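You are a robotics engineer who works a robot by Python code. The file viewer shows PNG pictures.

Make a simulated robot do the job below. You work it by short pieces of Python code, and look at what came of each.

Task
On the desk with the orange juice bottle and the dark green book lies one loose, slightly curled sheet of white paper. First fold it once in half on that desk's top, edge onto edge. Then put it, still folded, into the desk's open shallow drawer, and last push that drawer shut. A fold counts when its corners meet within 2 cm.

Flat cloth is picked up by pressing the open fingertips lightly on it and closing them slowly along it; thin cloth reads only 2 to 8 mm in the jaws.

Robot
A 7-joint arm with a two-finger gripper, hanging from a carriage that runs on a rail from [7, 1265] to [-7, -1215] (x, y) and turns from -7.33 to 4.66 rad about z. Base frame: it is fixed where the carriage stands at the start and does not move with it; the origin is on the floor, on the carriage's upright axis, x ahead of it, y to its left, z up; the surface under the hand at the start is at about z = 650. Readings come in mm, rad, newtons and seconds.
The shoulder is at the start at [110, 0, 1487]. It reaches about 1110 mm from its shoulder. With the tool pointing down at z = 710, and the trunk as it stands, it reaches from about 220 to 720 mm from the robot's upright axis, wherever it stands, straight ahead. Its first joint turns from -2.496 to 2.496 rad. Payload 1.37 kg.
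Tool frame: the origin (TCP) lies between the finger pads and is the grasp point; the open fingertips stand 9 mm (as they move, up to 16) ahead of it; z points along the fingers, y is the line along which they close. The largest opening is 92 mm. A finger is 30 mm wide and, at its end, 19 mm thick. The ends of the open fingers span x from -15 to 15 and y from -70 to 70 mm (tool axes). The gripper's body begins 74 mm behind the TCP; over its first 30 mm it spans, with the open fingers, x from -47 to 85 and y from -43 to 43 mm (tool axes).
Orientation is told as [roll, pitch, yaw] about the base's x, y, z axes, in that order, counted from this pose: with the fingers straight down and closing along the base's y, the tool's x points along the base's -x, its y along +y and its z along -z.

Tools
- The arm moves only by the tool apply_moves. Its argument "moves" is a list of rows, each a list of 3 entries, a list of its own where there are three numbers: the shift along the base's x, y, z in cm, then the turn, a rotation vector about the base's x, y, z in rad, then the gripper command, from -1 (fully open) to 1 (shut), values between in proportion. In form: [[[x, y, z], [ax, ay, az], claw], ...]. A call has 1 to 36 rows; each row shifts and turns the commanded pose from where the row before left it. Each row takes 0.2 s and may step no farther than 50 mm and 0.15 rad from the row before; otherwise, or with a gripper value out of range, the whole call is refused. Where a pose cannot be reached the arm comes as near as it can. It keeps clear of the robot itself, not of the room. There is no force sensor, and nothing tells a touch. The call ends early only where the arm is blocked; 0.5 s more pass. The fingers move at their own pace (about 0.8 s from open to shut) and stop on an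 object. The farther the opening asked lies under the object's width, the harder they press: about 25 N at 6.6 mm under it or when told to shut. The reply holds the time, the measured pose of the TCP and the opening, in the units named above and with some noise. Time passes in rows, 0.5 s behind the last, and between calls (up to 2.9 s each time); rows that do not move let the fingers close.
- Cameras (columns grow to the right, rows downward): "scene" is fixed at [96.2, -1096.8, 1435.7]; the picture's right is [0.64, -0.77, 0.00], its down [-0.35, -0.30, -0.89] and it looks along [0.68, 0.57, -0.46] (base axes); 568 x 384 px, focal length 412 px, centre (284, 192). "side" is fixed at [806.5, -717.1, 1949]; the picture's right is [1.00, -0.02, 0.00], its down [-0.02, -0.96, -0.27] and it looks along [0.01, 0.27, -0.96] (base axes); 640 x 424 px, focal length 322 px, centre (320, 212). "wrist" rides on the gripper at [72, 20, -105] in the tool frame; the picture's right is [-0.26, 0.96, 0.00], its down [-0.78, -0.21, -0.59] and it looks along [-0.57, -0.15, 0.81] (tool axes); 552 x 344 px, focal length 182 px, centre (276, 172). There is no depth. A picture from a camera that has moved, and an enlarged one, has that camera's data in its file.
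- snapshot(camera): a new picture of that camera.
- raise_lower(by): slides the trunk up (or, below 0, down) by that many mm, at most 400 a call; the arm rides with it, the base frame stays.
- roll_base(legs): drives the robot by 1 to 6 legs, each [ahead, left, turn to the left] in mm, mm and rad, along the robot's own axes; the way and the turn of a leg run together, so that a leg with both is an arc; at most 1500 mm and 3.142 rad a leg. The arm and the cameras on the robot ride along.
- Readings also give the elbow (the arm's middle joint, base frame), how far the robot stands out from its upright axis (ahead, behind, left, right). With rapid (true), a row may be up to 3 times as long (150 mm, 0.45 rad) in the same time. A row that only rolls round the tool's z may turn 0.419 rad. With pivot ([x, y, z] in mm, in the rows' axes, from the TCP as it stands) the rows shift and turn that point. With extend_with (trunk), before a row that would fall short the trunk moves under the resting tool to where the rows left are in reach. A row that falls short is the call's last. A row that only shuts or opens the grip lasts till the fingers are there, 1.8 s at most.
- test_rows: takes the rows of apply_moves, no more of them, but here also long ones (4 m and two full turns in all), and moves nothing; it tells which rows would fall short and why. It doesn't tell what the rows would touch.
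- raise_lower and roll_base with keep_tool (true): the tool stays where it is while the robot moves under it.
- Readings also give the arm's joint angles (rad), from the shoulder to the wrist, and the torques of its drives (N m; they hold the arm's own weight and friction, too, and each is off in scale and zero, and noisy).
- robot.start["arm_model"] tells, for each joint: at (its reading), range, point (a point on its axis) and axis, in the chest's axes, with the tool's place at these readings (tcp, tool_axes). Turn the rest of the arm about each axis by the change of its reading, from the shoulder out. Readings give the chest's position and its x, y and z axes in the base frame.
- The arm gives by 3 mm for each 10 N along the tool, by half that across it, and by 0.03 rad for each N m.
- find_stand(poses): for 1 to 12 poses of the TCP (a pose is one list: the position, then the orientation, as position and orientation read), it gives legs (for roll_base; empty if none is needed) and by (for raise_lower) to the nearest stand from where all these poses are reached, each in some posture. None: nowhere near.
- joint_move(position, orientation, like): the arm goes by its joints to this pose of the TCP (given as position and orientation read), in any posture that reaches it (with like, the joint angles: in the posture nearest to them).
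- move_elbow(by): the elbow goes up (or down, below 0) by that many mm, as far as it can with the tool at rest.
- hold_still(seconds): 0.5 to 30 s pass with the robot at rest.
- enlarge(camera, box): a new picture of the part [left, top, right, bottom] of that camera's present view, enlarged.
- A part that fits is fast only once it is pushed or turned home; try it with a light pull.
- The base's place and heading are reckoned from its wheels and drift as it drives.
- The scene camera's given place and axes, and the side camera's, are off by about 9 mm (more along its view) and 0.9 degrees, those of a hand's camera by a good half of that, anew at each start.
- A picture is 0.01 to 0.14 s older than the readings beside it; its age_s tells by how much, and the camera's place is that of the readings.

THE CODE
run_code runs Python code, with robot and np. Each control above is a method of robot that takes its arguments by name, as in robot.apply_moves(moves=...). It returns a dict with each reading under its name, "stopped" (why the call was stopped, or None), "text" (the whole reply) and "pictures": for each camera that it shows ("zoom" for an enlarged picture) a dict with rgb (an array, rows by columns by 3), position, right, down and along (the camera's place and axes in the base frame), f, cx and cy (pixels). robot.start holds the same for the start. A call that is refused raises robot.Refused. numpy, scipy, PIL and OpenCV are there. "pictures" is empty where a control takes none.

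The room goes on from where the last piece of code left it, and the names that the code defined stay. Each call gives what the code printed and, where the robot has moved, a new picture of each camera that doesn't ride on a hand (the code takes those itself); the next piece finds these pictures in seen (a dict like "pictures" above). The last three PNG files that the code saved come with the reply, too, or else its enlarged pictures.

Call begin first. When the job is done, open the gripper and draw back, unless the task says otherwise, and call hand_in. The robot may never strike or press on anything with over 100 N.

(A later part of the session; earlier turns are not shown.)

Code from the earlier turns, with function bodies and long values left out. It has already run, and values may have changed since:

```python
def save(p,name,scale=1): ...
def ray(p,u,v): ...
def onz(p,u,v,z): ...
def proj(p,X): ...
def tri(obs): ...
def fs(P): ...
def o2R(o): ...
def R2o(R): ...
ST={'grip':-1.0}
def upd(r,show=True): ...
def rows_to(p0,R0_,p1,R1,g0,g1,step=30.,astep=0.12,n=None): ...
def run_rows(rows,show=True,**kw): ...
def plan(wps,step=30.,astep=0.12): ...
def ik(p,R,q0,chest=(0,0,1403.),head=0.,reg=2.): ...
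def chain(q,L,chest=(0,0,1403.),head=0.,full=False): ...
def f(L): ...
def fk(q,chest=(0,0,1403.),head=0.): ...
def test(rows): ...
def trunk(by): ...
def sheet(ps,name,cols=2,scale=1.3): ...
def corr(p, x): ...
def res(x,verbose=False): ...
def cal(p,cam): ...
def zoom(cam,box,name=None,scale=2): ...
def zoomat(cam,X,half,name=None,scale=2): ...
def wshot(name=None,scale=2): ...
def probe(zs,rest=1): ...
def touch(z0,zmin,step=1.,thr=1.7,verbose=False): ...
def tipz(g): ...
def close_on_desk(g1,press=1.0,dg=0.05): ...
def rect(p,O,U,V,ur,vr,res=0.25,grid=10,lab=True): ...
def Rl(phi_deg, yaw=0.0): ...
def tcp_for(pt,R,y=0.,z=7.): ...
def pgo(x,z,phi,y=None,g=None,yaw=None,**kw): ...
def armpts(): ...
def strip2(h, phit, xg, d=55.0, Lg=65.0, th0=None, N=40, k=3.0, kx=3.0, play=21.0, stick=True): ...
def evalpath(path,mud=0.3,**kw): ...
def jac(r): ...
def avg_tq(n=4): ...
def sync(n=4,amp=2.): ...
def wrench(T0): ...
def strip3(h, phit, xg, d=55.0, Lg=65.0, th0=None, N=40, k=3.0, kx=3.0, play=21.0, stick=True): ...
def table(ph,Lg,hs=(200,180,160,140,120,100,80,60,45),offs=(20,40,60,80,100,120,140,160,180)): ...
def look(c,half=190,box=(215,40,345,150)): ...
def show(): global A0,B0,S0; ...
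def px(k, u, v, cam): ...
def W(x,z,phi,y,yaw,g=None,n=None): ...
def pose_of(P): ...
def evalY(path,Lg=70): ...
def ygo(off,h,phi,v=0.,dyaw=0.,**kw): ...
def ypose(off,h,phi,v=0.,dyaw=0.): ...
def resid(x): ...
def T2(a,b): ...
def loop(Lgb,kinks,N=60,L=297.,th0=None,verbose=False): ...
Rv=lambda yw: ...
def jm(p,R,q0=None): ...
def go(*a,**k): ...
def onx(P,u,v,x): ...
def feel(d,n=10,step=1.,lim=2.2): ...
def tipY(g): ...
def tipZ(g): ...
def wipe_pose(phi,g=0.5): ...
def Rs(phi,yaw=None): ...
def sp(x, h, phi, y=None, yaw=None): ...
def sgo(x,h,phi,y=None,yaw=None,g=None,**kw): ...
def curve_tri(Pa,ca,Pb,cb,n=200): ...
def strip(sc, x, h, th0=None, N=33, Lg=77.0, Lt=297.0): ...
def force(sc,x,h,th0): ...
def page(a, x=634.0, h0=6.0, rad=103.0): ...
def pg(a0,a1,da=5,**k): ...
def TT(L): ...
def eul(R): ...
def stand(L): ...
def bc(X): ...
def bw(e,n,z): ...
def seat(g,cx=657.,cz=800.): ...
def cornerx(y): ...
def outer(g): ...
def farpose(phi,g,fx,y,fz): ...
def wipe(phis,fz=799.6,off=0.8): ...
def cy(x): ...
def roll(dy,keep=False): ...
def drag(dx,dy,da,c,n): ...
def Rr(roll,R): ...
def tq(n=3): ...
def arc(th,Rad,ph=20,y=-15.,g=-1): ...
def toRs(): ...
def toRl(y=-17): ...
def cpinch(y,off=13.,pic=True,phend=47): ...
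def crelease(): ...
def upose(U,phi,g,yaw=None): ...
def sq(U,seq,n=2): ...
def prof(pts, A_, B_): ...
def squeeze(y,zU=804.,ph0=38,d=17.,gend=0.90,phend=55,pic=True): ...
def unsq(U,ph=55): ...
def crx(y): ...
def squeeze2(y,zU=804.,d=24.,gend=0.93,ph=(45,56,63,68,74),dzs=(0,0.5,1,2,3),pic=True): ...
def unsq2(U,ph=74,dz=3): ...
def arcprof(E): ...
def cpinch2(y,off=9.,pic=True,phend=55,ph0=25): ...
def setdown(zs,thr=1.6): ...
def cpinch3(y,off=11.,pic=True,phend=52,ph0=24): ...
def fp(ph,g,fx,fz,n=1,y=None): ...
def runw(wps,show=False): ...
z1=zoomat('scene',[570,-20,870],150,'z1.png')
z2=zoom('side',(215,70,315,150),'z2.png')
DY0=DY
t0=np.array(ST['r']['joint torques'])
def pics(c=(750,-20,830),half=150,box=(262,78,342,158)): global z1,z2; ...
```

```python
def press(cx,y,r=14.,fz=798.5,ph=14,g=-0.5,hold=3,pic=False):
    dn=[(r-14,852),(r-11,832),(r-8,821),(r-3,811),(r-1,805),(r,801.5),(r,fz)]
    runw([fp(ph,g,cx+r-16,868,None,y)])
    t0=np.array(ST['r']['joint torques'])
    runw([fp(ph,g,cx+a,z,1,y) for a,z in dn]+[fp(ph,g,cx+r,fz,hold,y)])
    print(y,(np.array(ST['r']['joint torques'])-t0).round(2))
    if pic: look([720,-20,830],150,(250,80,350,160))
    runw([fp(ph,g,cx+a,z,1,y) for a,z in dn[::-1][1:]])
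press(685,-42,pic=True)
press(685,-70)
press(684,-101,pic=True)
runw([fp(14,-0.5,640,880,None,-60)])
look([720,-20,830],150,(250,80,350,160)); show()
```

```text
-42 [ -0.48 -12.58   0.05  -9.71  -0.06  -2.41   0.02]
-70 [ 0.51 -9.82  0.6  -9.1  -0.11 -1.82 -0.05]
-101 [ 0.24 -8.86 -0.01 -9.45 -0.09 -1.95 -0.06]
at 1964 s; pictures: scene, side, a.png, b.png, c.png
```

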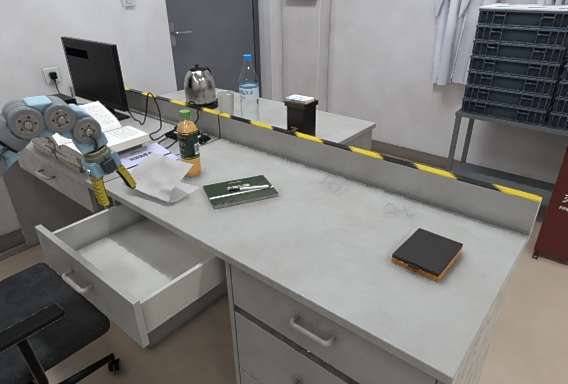

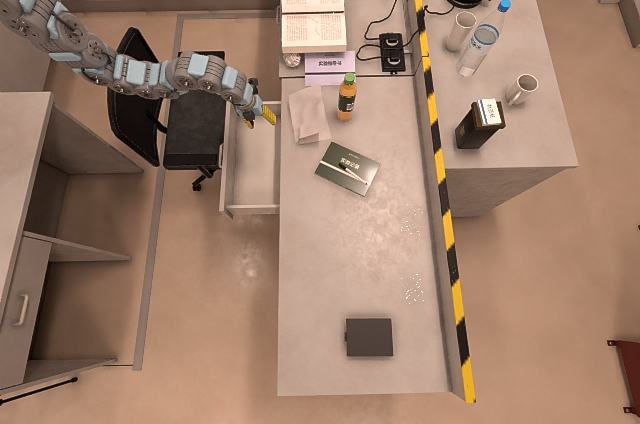

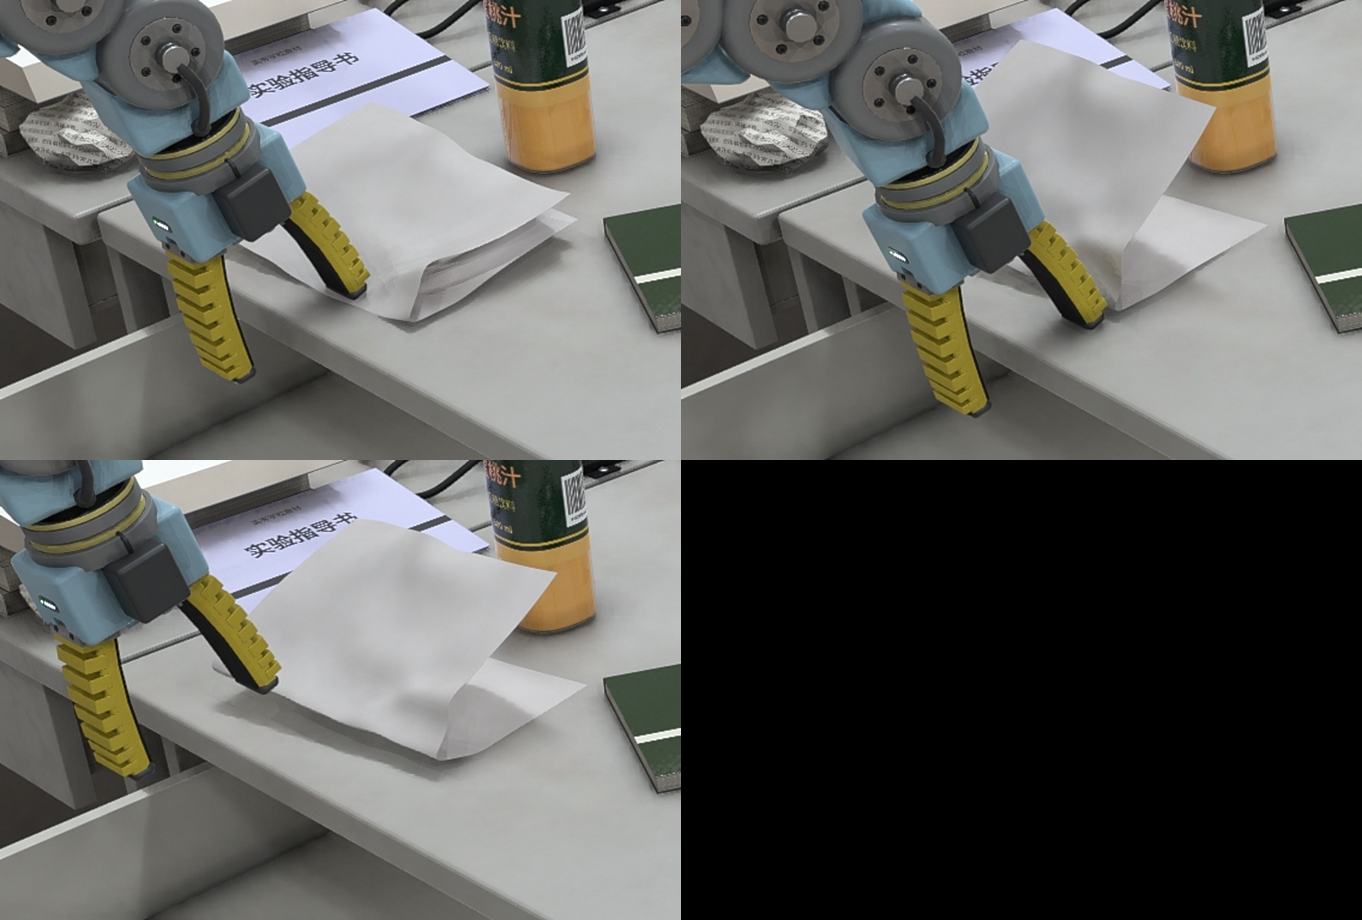

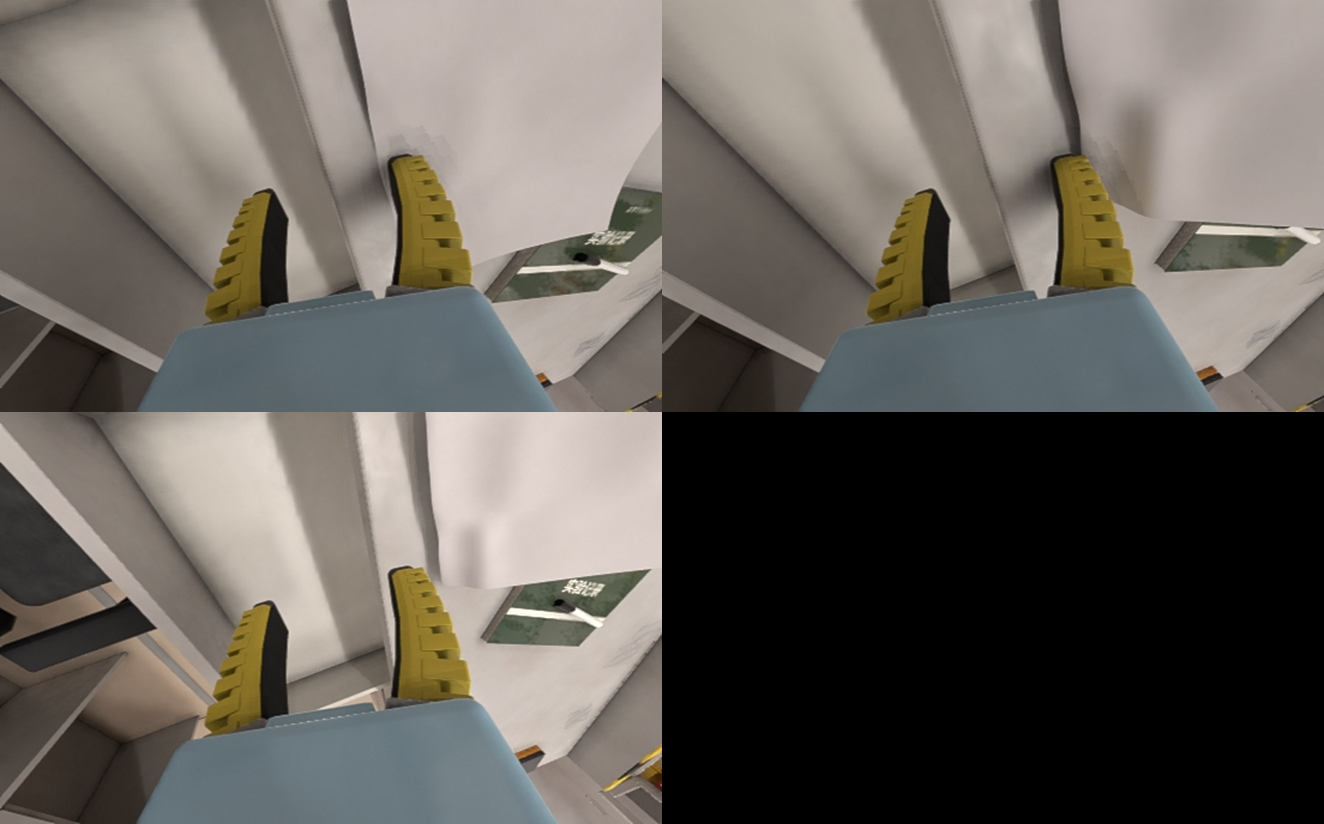

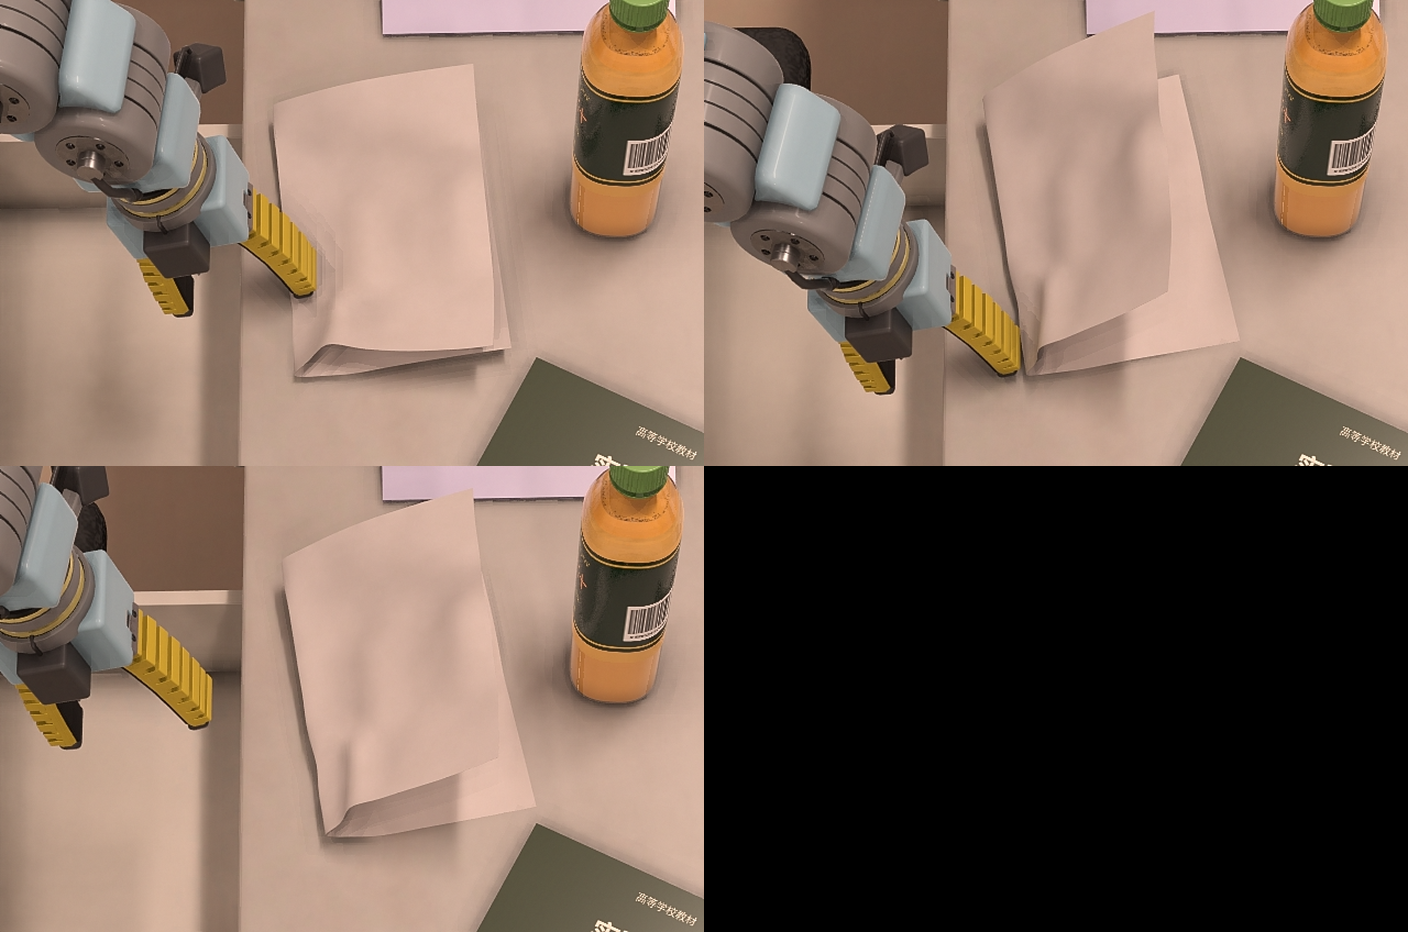

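```python
pics((775,-60,840),110,(278,85,338,155))
```

```text
at 1964 s; pictures: z1.png, z2.png
```

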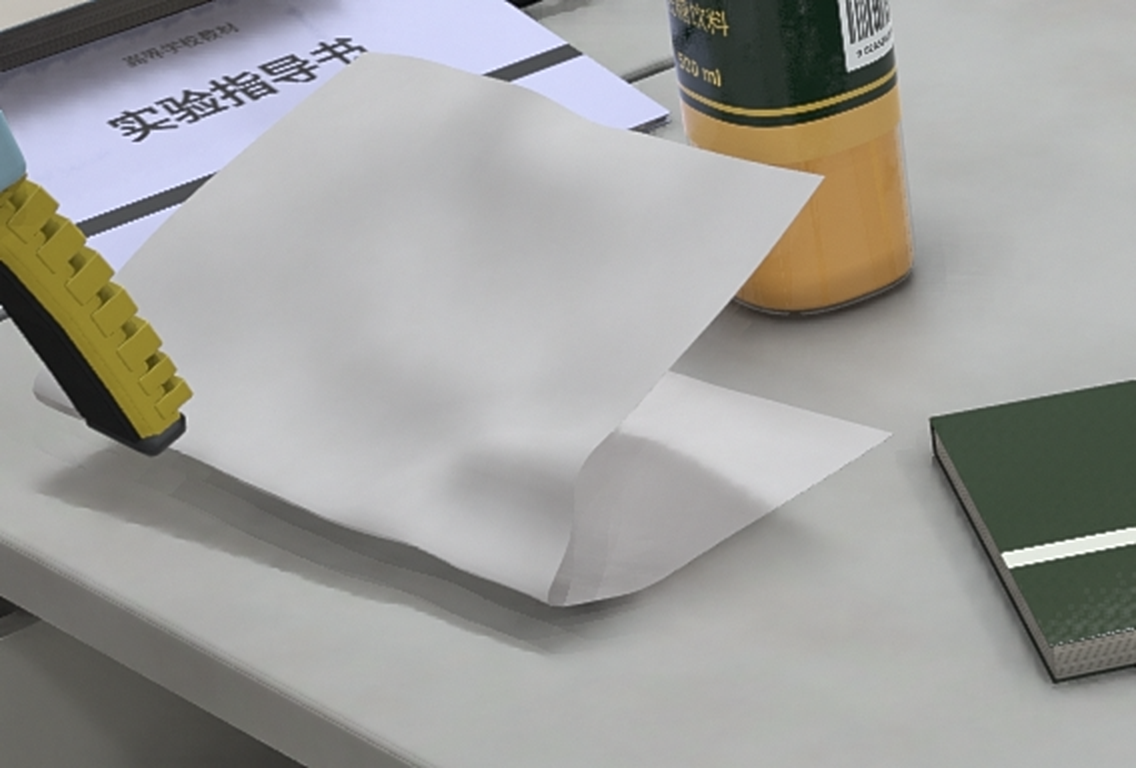

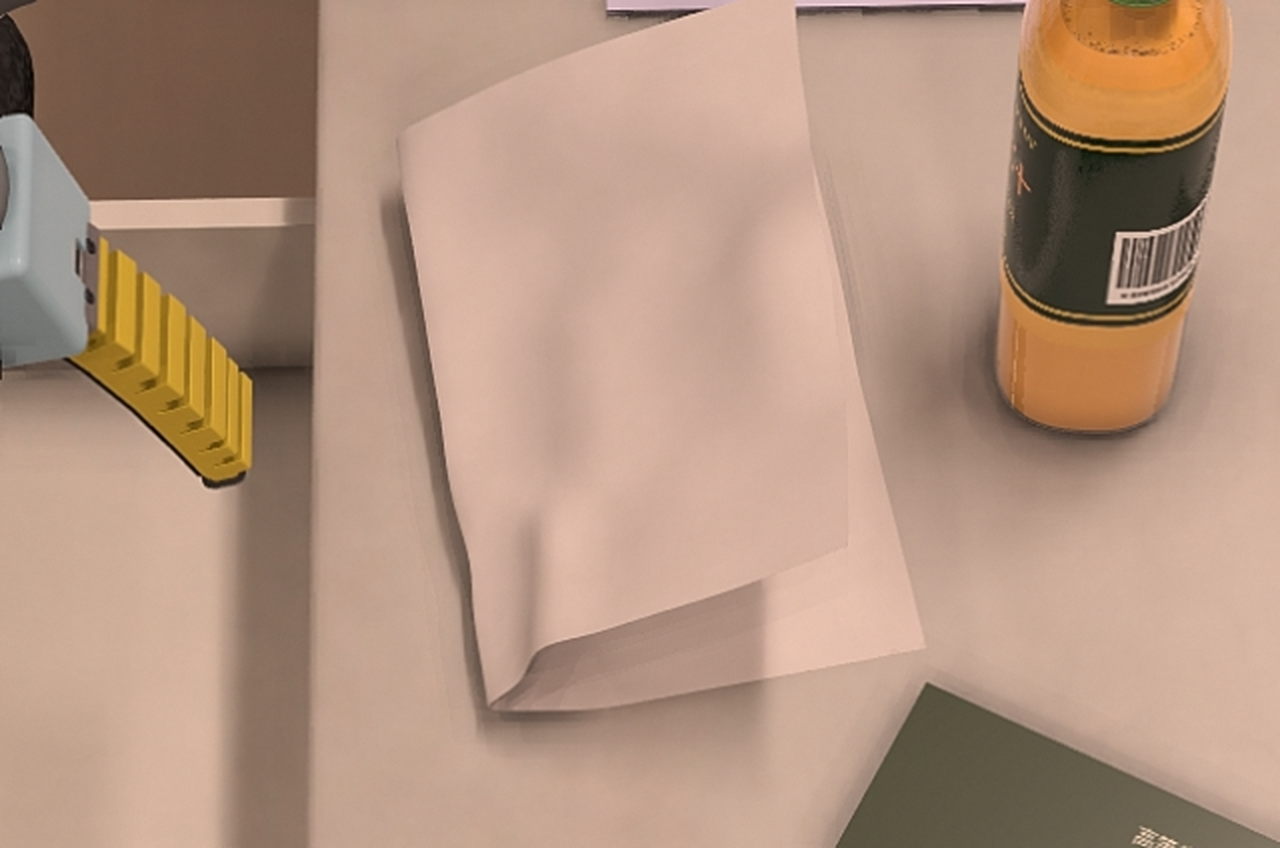

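```python
P=TT([((549,600),(489,706)),((825,177),(848,546)),((892,434),(925,648)),((36,385),(399,141))])
E=curve_tri(z1,[(549,600),(566,550),(574,515),(576,480),(590,455),(620,425),(670,370),(740,288),(825,177)],z2,[(489,706),(519,680),(535,652),(580,634),(680,602),(770,574),(848,546)])
arcprof(E); print(E[:,3].round(1))
E=curve_tri(z1,[(549,602),(565,606),(610,598),(650,587),(720,543),(800,495),(892,434)],z2,[(489,708),(550,711),(610,706),(700,691),(800,672),(925,648)])
arcprof(E); print(E[:,3].round(1))
```

```text
[[ 720.3 -117.4  813.2    0.4]
 [ 835.1 -111.1  897.6    0.2]
 [ 862.1  -92.2  798.7    0.4]
 [ 691.9   84.   828.     0.8]]
[ 722.1 -131.   839.3] 0.0 
[ 730.8 -115.3  826.5] 22.0 -56
[ 737.  -113.9  841.8] 38.6 68
[ 751.5 -112.3  849.9] 55.3 29
[ 783.4 -110.4  864.8] 90.6 25
[ 811.4 -111.5  882.6] 123.8 32
[ 835.1 -111.1  897.6] 151.8 32
[0.  0.  0.2 0.2 0.  0.  0.2]
[ 720.2 -117.7  812.7] 0.0 
[ 739.3 -114.7  804. ] 21.2 -24
[ 758.6 -110.4  798.4] 41.8 -16
[ 788.1 -106.1  799. ] 71.6 1
[821.  -99.4 797.8] 105.2 -2
[862.1 -92.2 798.7] 146.9 1
[0.2 0.  0.  0.2 0.2 0.4]
at 1964 s; pictures: none, as the robot has not moved
```

```python
go([600,-40,930],show=False)
toRs()
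trunk(-85)
RB2=Rs(60,0.)
go([700,15,985],RB2,g=-1,show=False)
go([830,15.5,975],show=False)
z1=zoomat('scene',[880,0,920],200); z2=zoom('side',(290,60,390,140),'z2.png')
go([925,15.5,937],step=14)
look([860,0,900],200,(280,65,380,150)); show()
```

```text
like [-0.04 -0.12 -0.    0.63 -0.02 -0.4   0.01] 0.0
t 1969.5 p [569.8, -16.0, 979.2] o [-0.004, -0.957, -0.003] w 91.9 q [-0.051, -0.119, 0.005, 0.627, -0.028, -0.396, 0.037] elb [155.4, -20.4, 1036.7] stopped None
sync [-0.1   -0.175  0.7  ] [0.608 0.567 0.561] [ 0.002 -0.004  0.003]
t 1972.8 p [569.8, -18.3, 981.3] o [0.0, -0.961, -0.004] w 91.9 q [-0.042, -0.117, -0.007, 0.639, -0.023, -0.415, 0.007] elb [158.6, -15.1, 1024.7] stopped None
[1.0, -19.1, 1457.3] [-374.0, 207.0]
t 1978.3 p [925.9, 16.1, 934.0] o [-0.003, -1.048, 0.006] w 91.9 q [-0.072, 0.257, -0.01, 0.175, -0.148, -0.14, 0.15] elb [482.4, 3.9, 1095.4] stopped None
at 1978 s; pictures: scene, side, a.png, b.png, c.png
```

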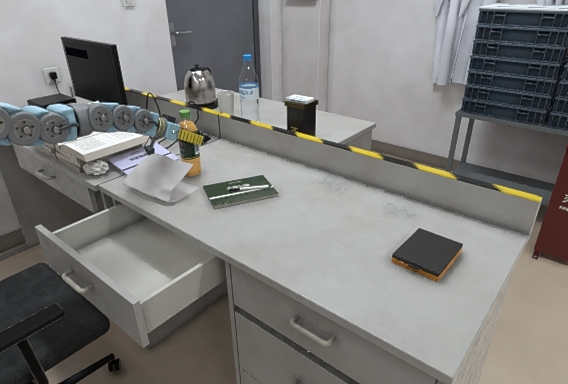

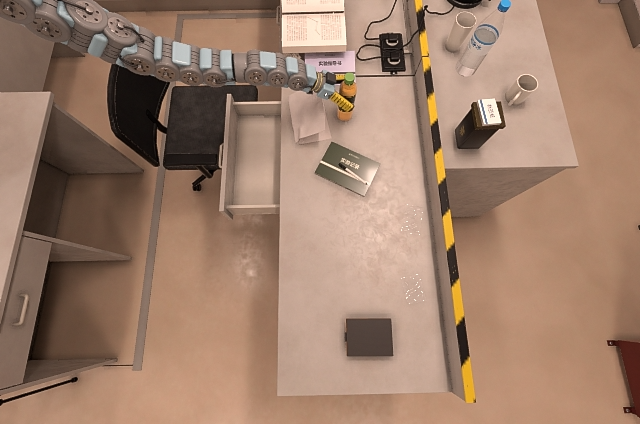

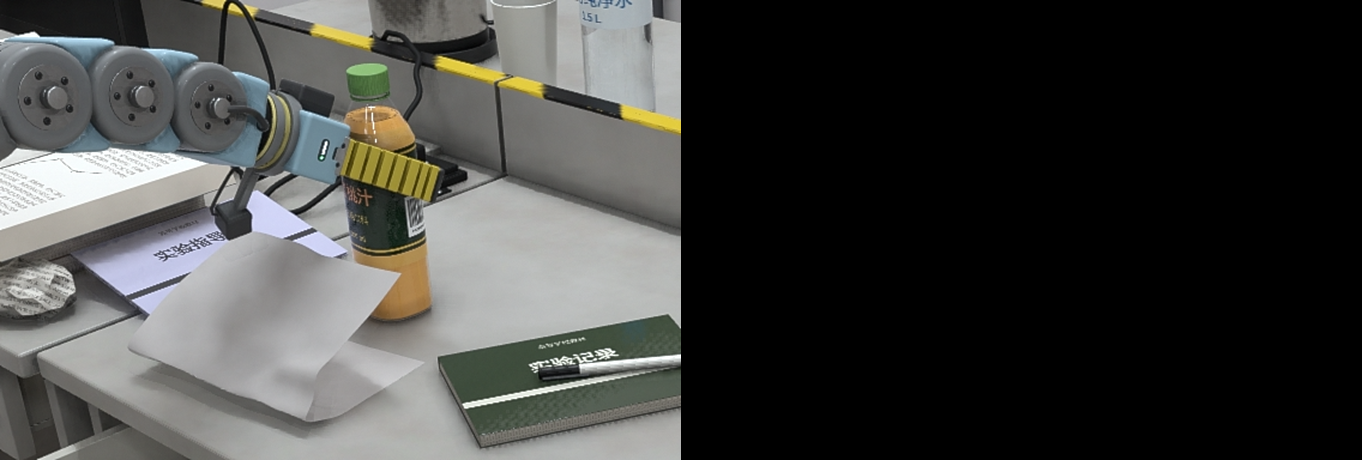

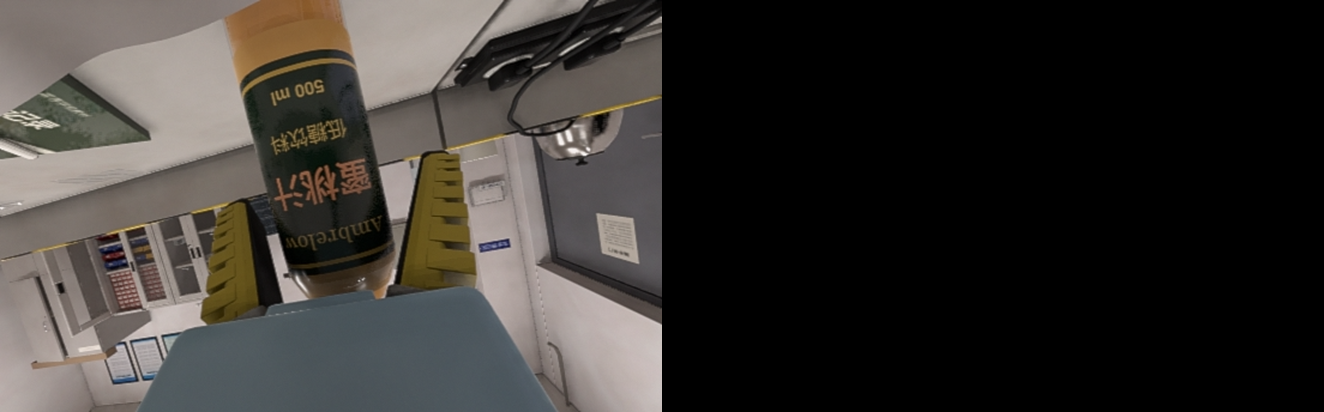

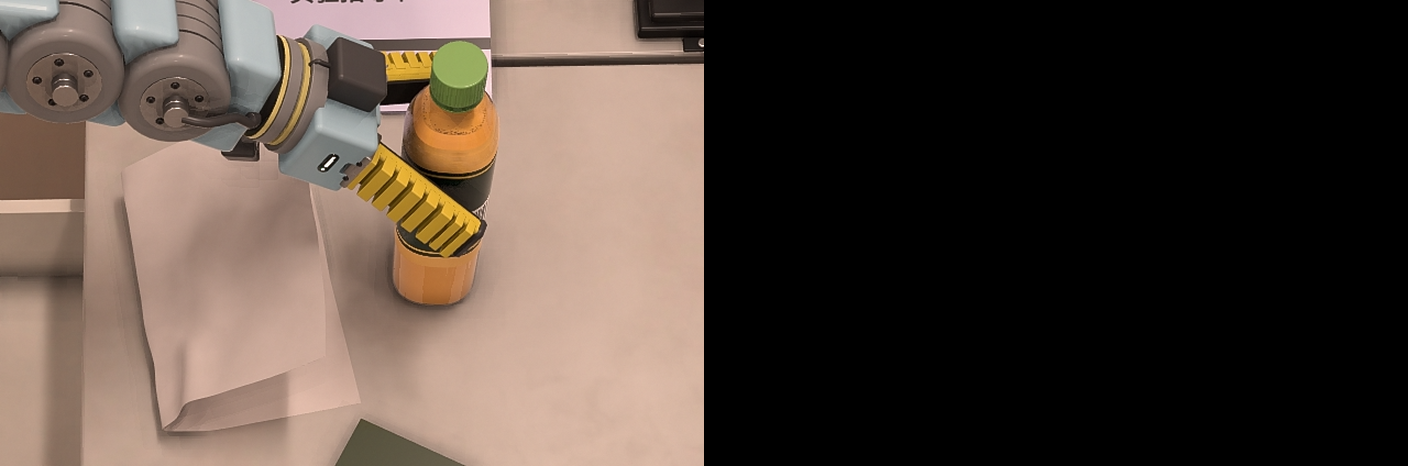

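```python
for g in (-0.5,-0.35,-0.2,-0.05): go(None,g=g,n=2,show=False)
upd(ST['r']); pB=ST['cp'].copy()
go(pB+[0,0,15],n=4,show=False); go(pB+[-5,0,118],step=20,show=False)
go([822,-1,pB[2]+118],step=15)
look([800,0,880],200,(265,65,365,150))
go([822,-1,pB[2]+60],step=8,show=False)
look([800,0,880],200,(265,65,365,150))
go([822,-1,pB[2]+10],step=8)
look([800,0,880],200,(265,65,365,150)); show()
```

```text
t 1982.3 p [925.3, 16.0, 934.3] o [-0.006, -1.048, 0.009] w 61.3 q [-0.072, 0.257, -0.01, 0.173, -0.147, -0.14, 0.148] elb [483.9, 5.7, 1096.6] stopped None
t 1987.9 p [823.1, 0.4, 1051.7] o [0.003, -1.048, 0.0] w 61.3 q [-0.047, 0.133, -0.023, 0.442, -0.059, -0.374, 0.009] elb [398.0, -6.0, 1080.4] stopped None
t 1991.8 p [822.2, 1.1, 948.3] o [0.003, -1.049, 0.0] w 61.3 q [-0.038, 0.12, -0.024, 0.363, -0.066, -0.255, 0.024] elb [380.4, -5.9, 1042.7] stopped None
at 1992 s; pictures: scene, side, a.png, b.png, c.png
```

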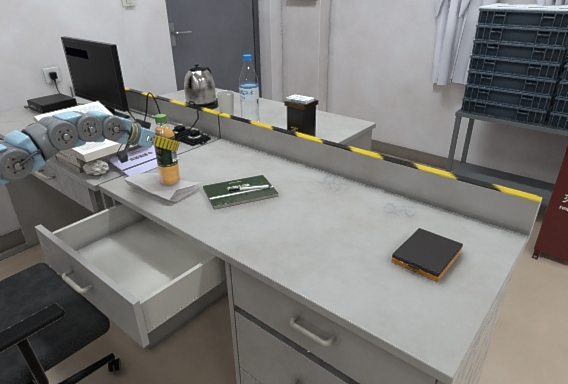

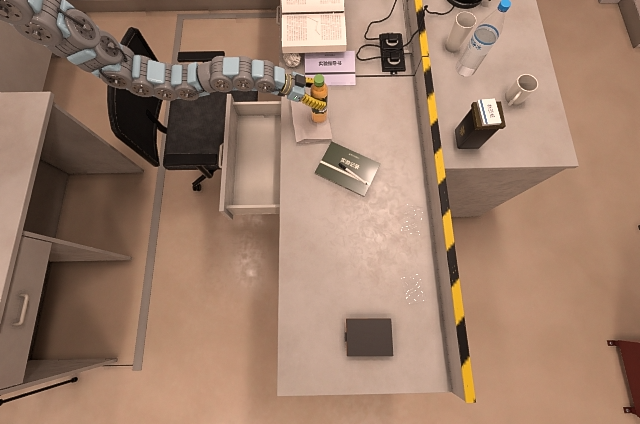

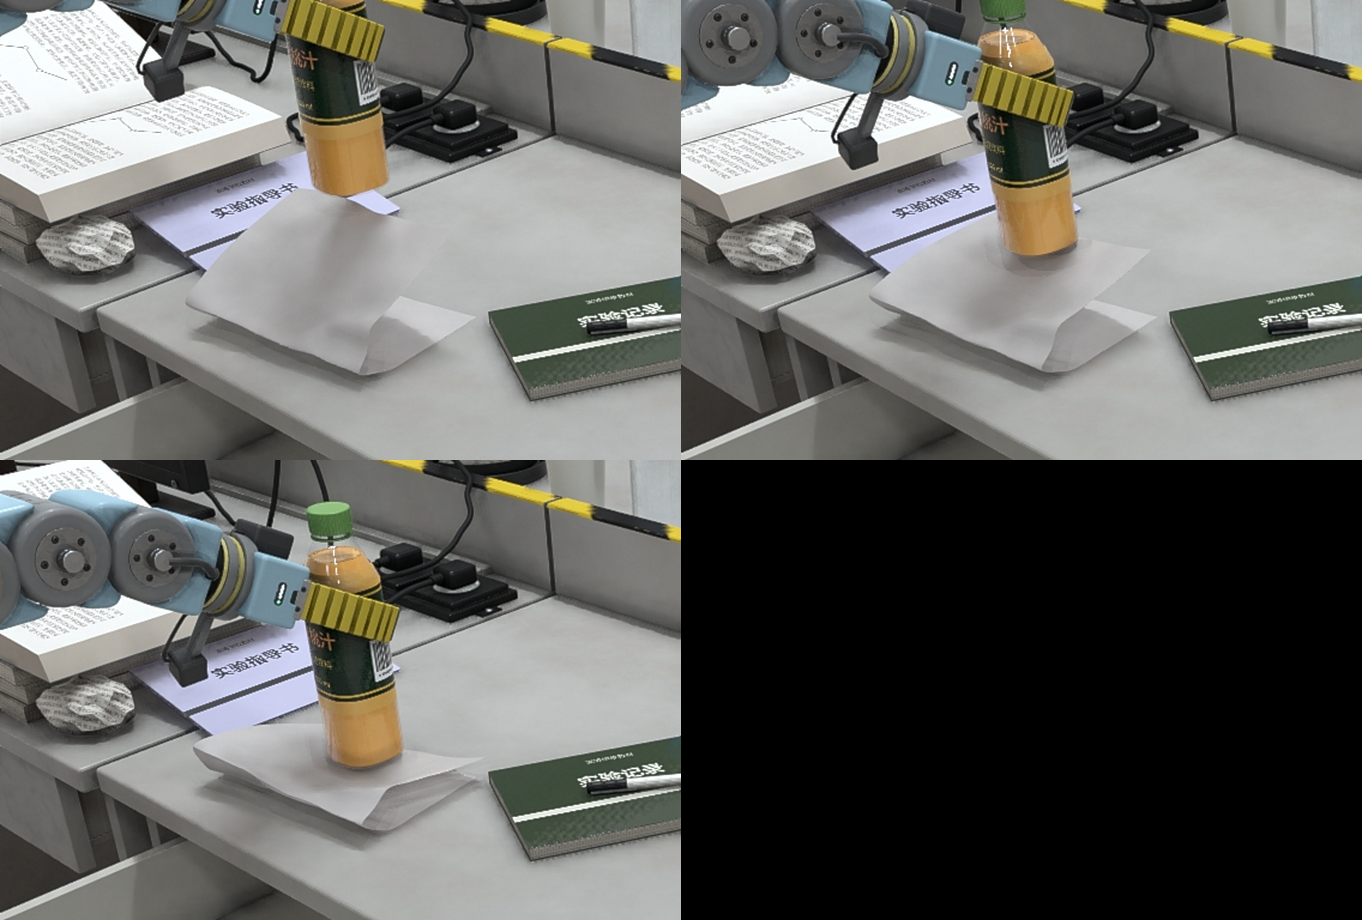

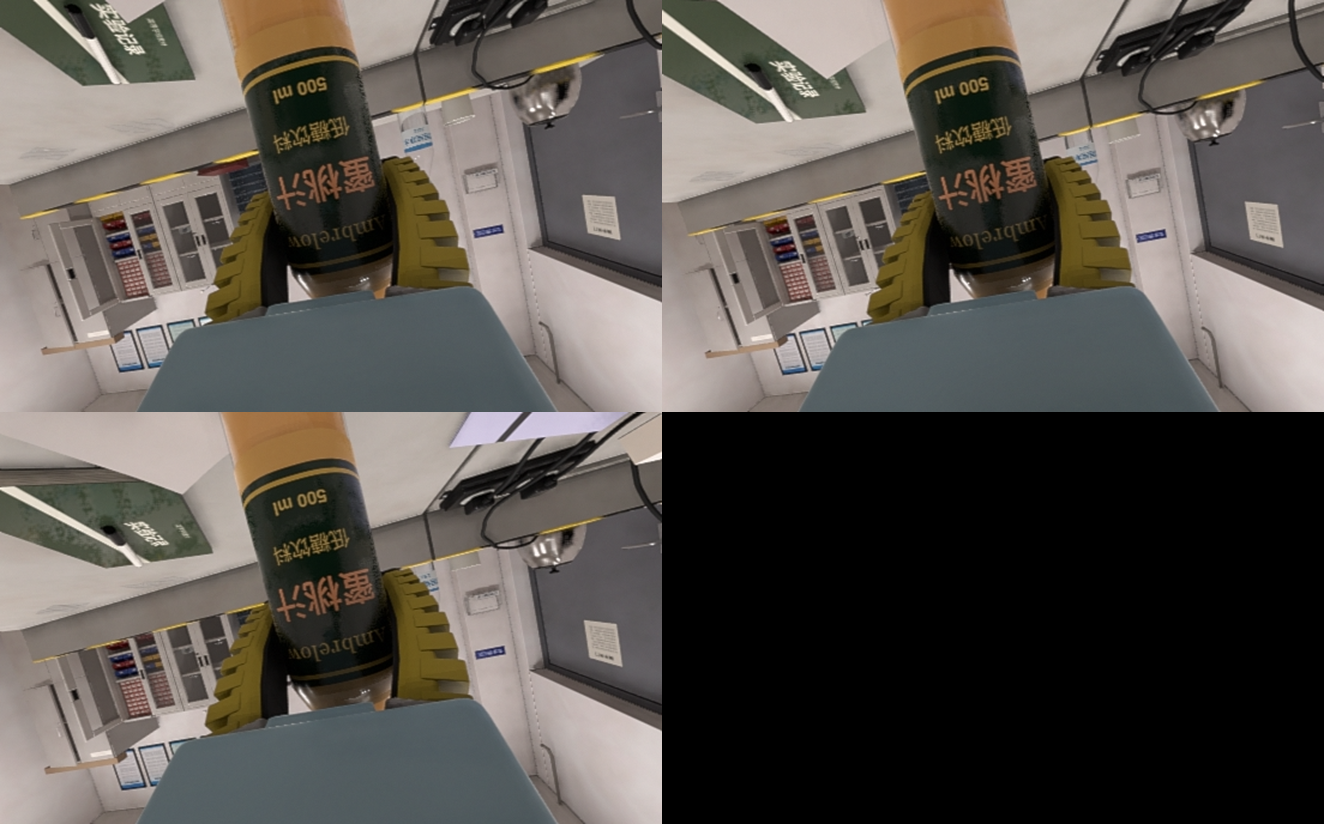

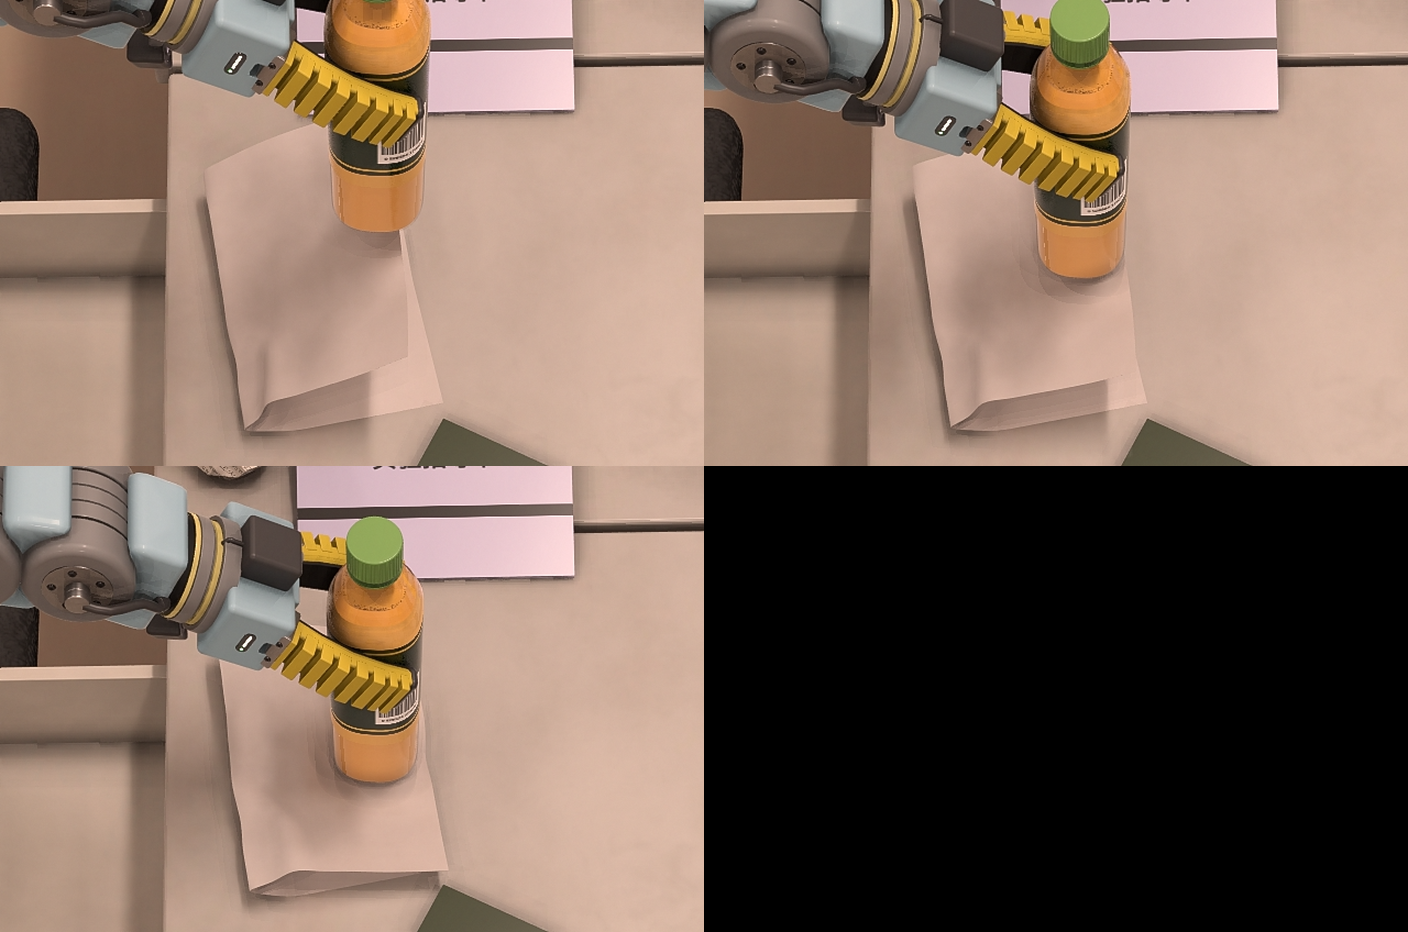

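```python
def setdown(zs,thr=3.0):
    ref=tq(1)
    for z in zs:
        go([ST['cp'][0],ST['cp'][1],z],n=1,show=False); t=np.array(ST['r']['joint torques'])-ref
        print(round(z,1),ST['p'].round(1),t.round(2))
        if t[5]<-thr: break
setdown(pB[2]+np.array([5,3,1.5,0,-1,-2,-3,-4]),2.0)
pics((775,-60,840),110,(278,85,338,155))
```

```text
942.0 [823.6   1.  943. ] [-0.22 -0.9  -0.39 -0.57 -0.07 -0.25  0.01]
940.0 [823.3  -0.5 940.7] [ 0.25 -0.19  0.08 -0.07 -0.04 -0.32 -0.03]
938.5 [823.6   0.2 939.2] [ 0.13 -0.51 -0.18 -0.45 -0.03 -0.49  0.01]
937.0 [823.9   0.2 935.1] [-0.2  -1.15 -0.24 -0.47 -0.06 -0.6   0.06]
936.0 [823.7  -1.1 935.8] [-0.02 -1.61 -0.54 -1.17 -0.06 -0.68  0.04]
935.0 [822.5  -0.3 936.8] [-0.33 -6.64 -0.01 -5.95  0.   -1.47 -0.05]
934.0 [822.6  -0.3 936.6] [ -0.16 -10.57  -0.13  -9.54  -0.09  -3.31   0.02]
at 1998 s; pictures: scene, side, z1.png, z2.png
```

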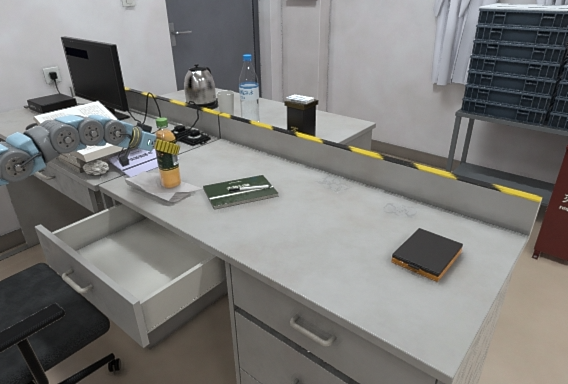

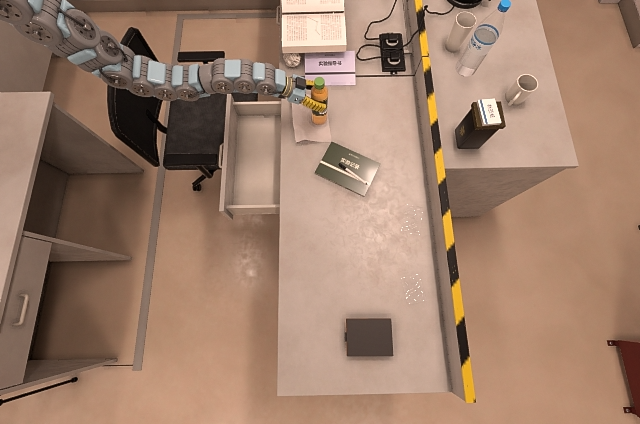

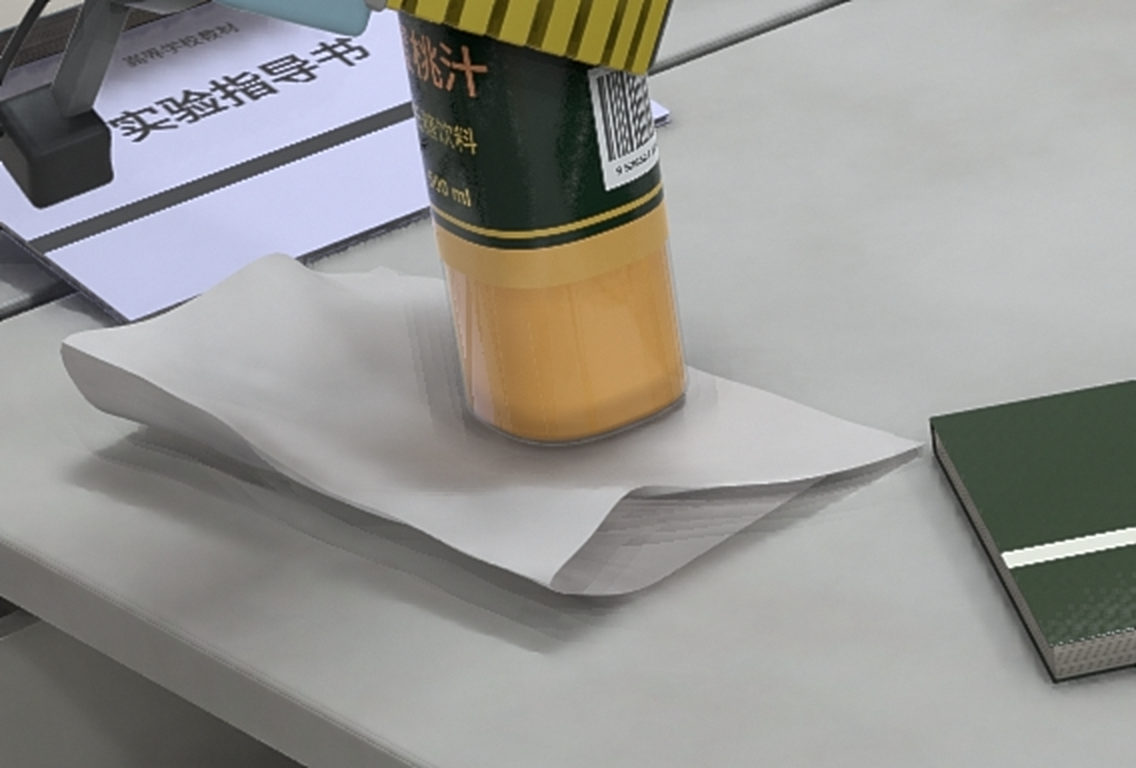

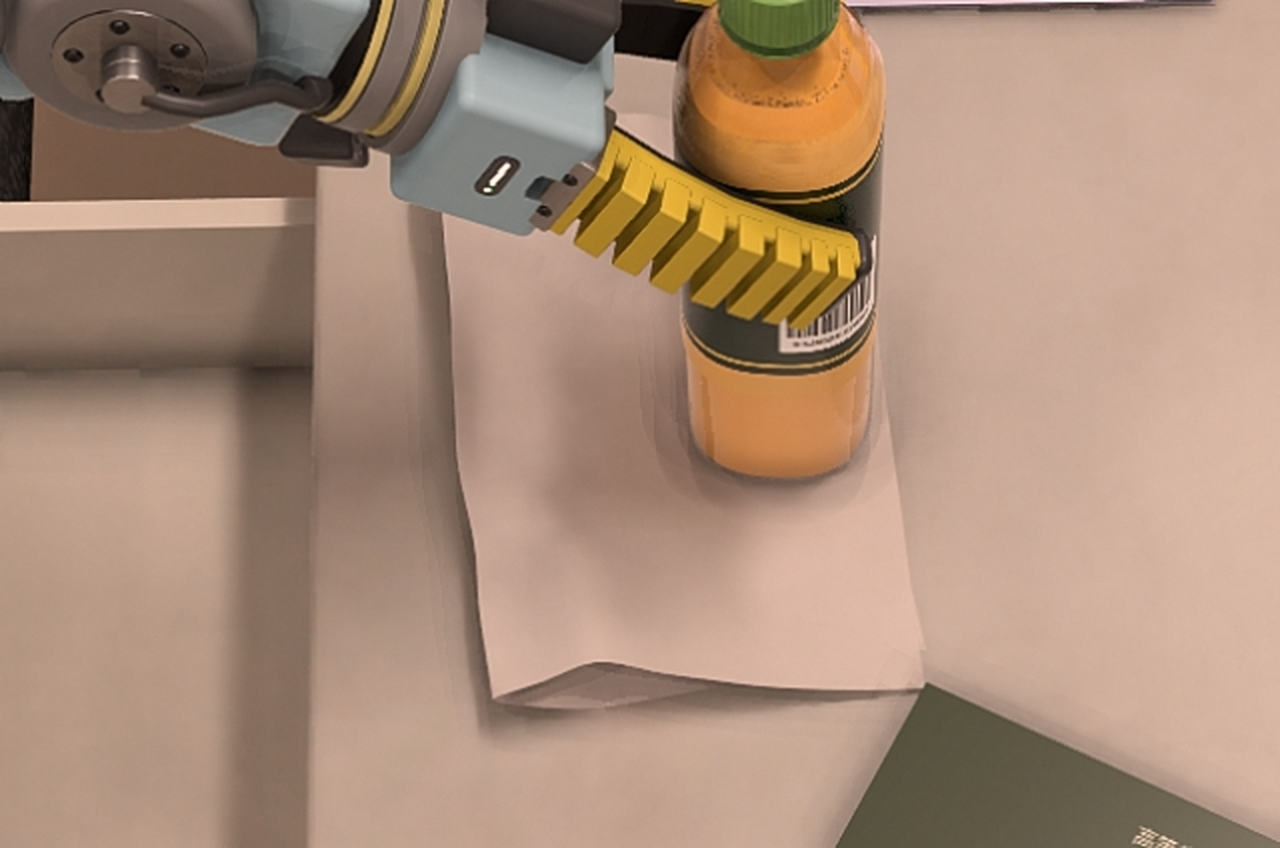

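```python
go([822,-1,pB[2]+20],step=6,show=False); go([822,-1,pB[2]+105],step=15,show=False)
go([736,-13,pB[2]+105],step=15,show=False)
look([760,0,860],170,(265,75,355,155))
go([736,-13,pB[2]+40],step=8,show=False)
look([760,0,860],170,(265,75,355,155))
go([736,-13,pB[2]+15],step=5,show=False)
look([760,0,860],170,(265,75,355,155))
go([736,-13,pB[2]+4],step=4)
look([760,0,860],170,(265,75,355,155)); show()
```

```text
t 2007.9 p [736.0, -11.9, 941.0] o [0.004, -1.05, 0.0] w 61.3 q [-0.028, 0.031, -0.016, 0.456, -0.024, -0.29, -0.009] elb [294.9, -12.8, 1016.6] stopped None
at 2008 s; pictures: scene, side, a.png, b.png, c.png
```

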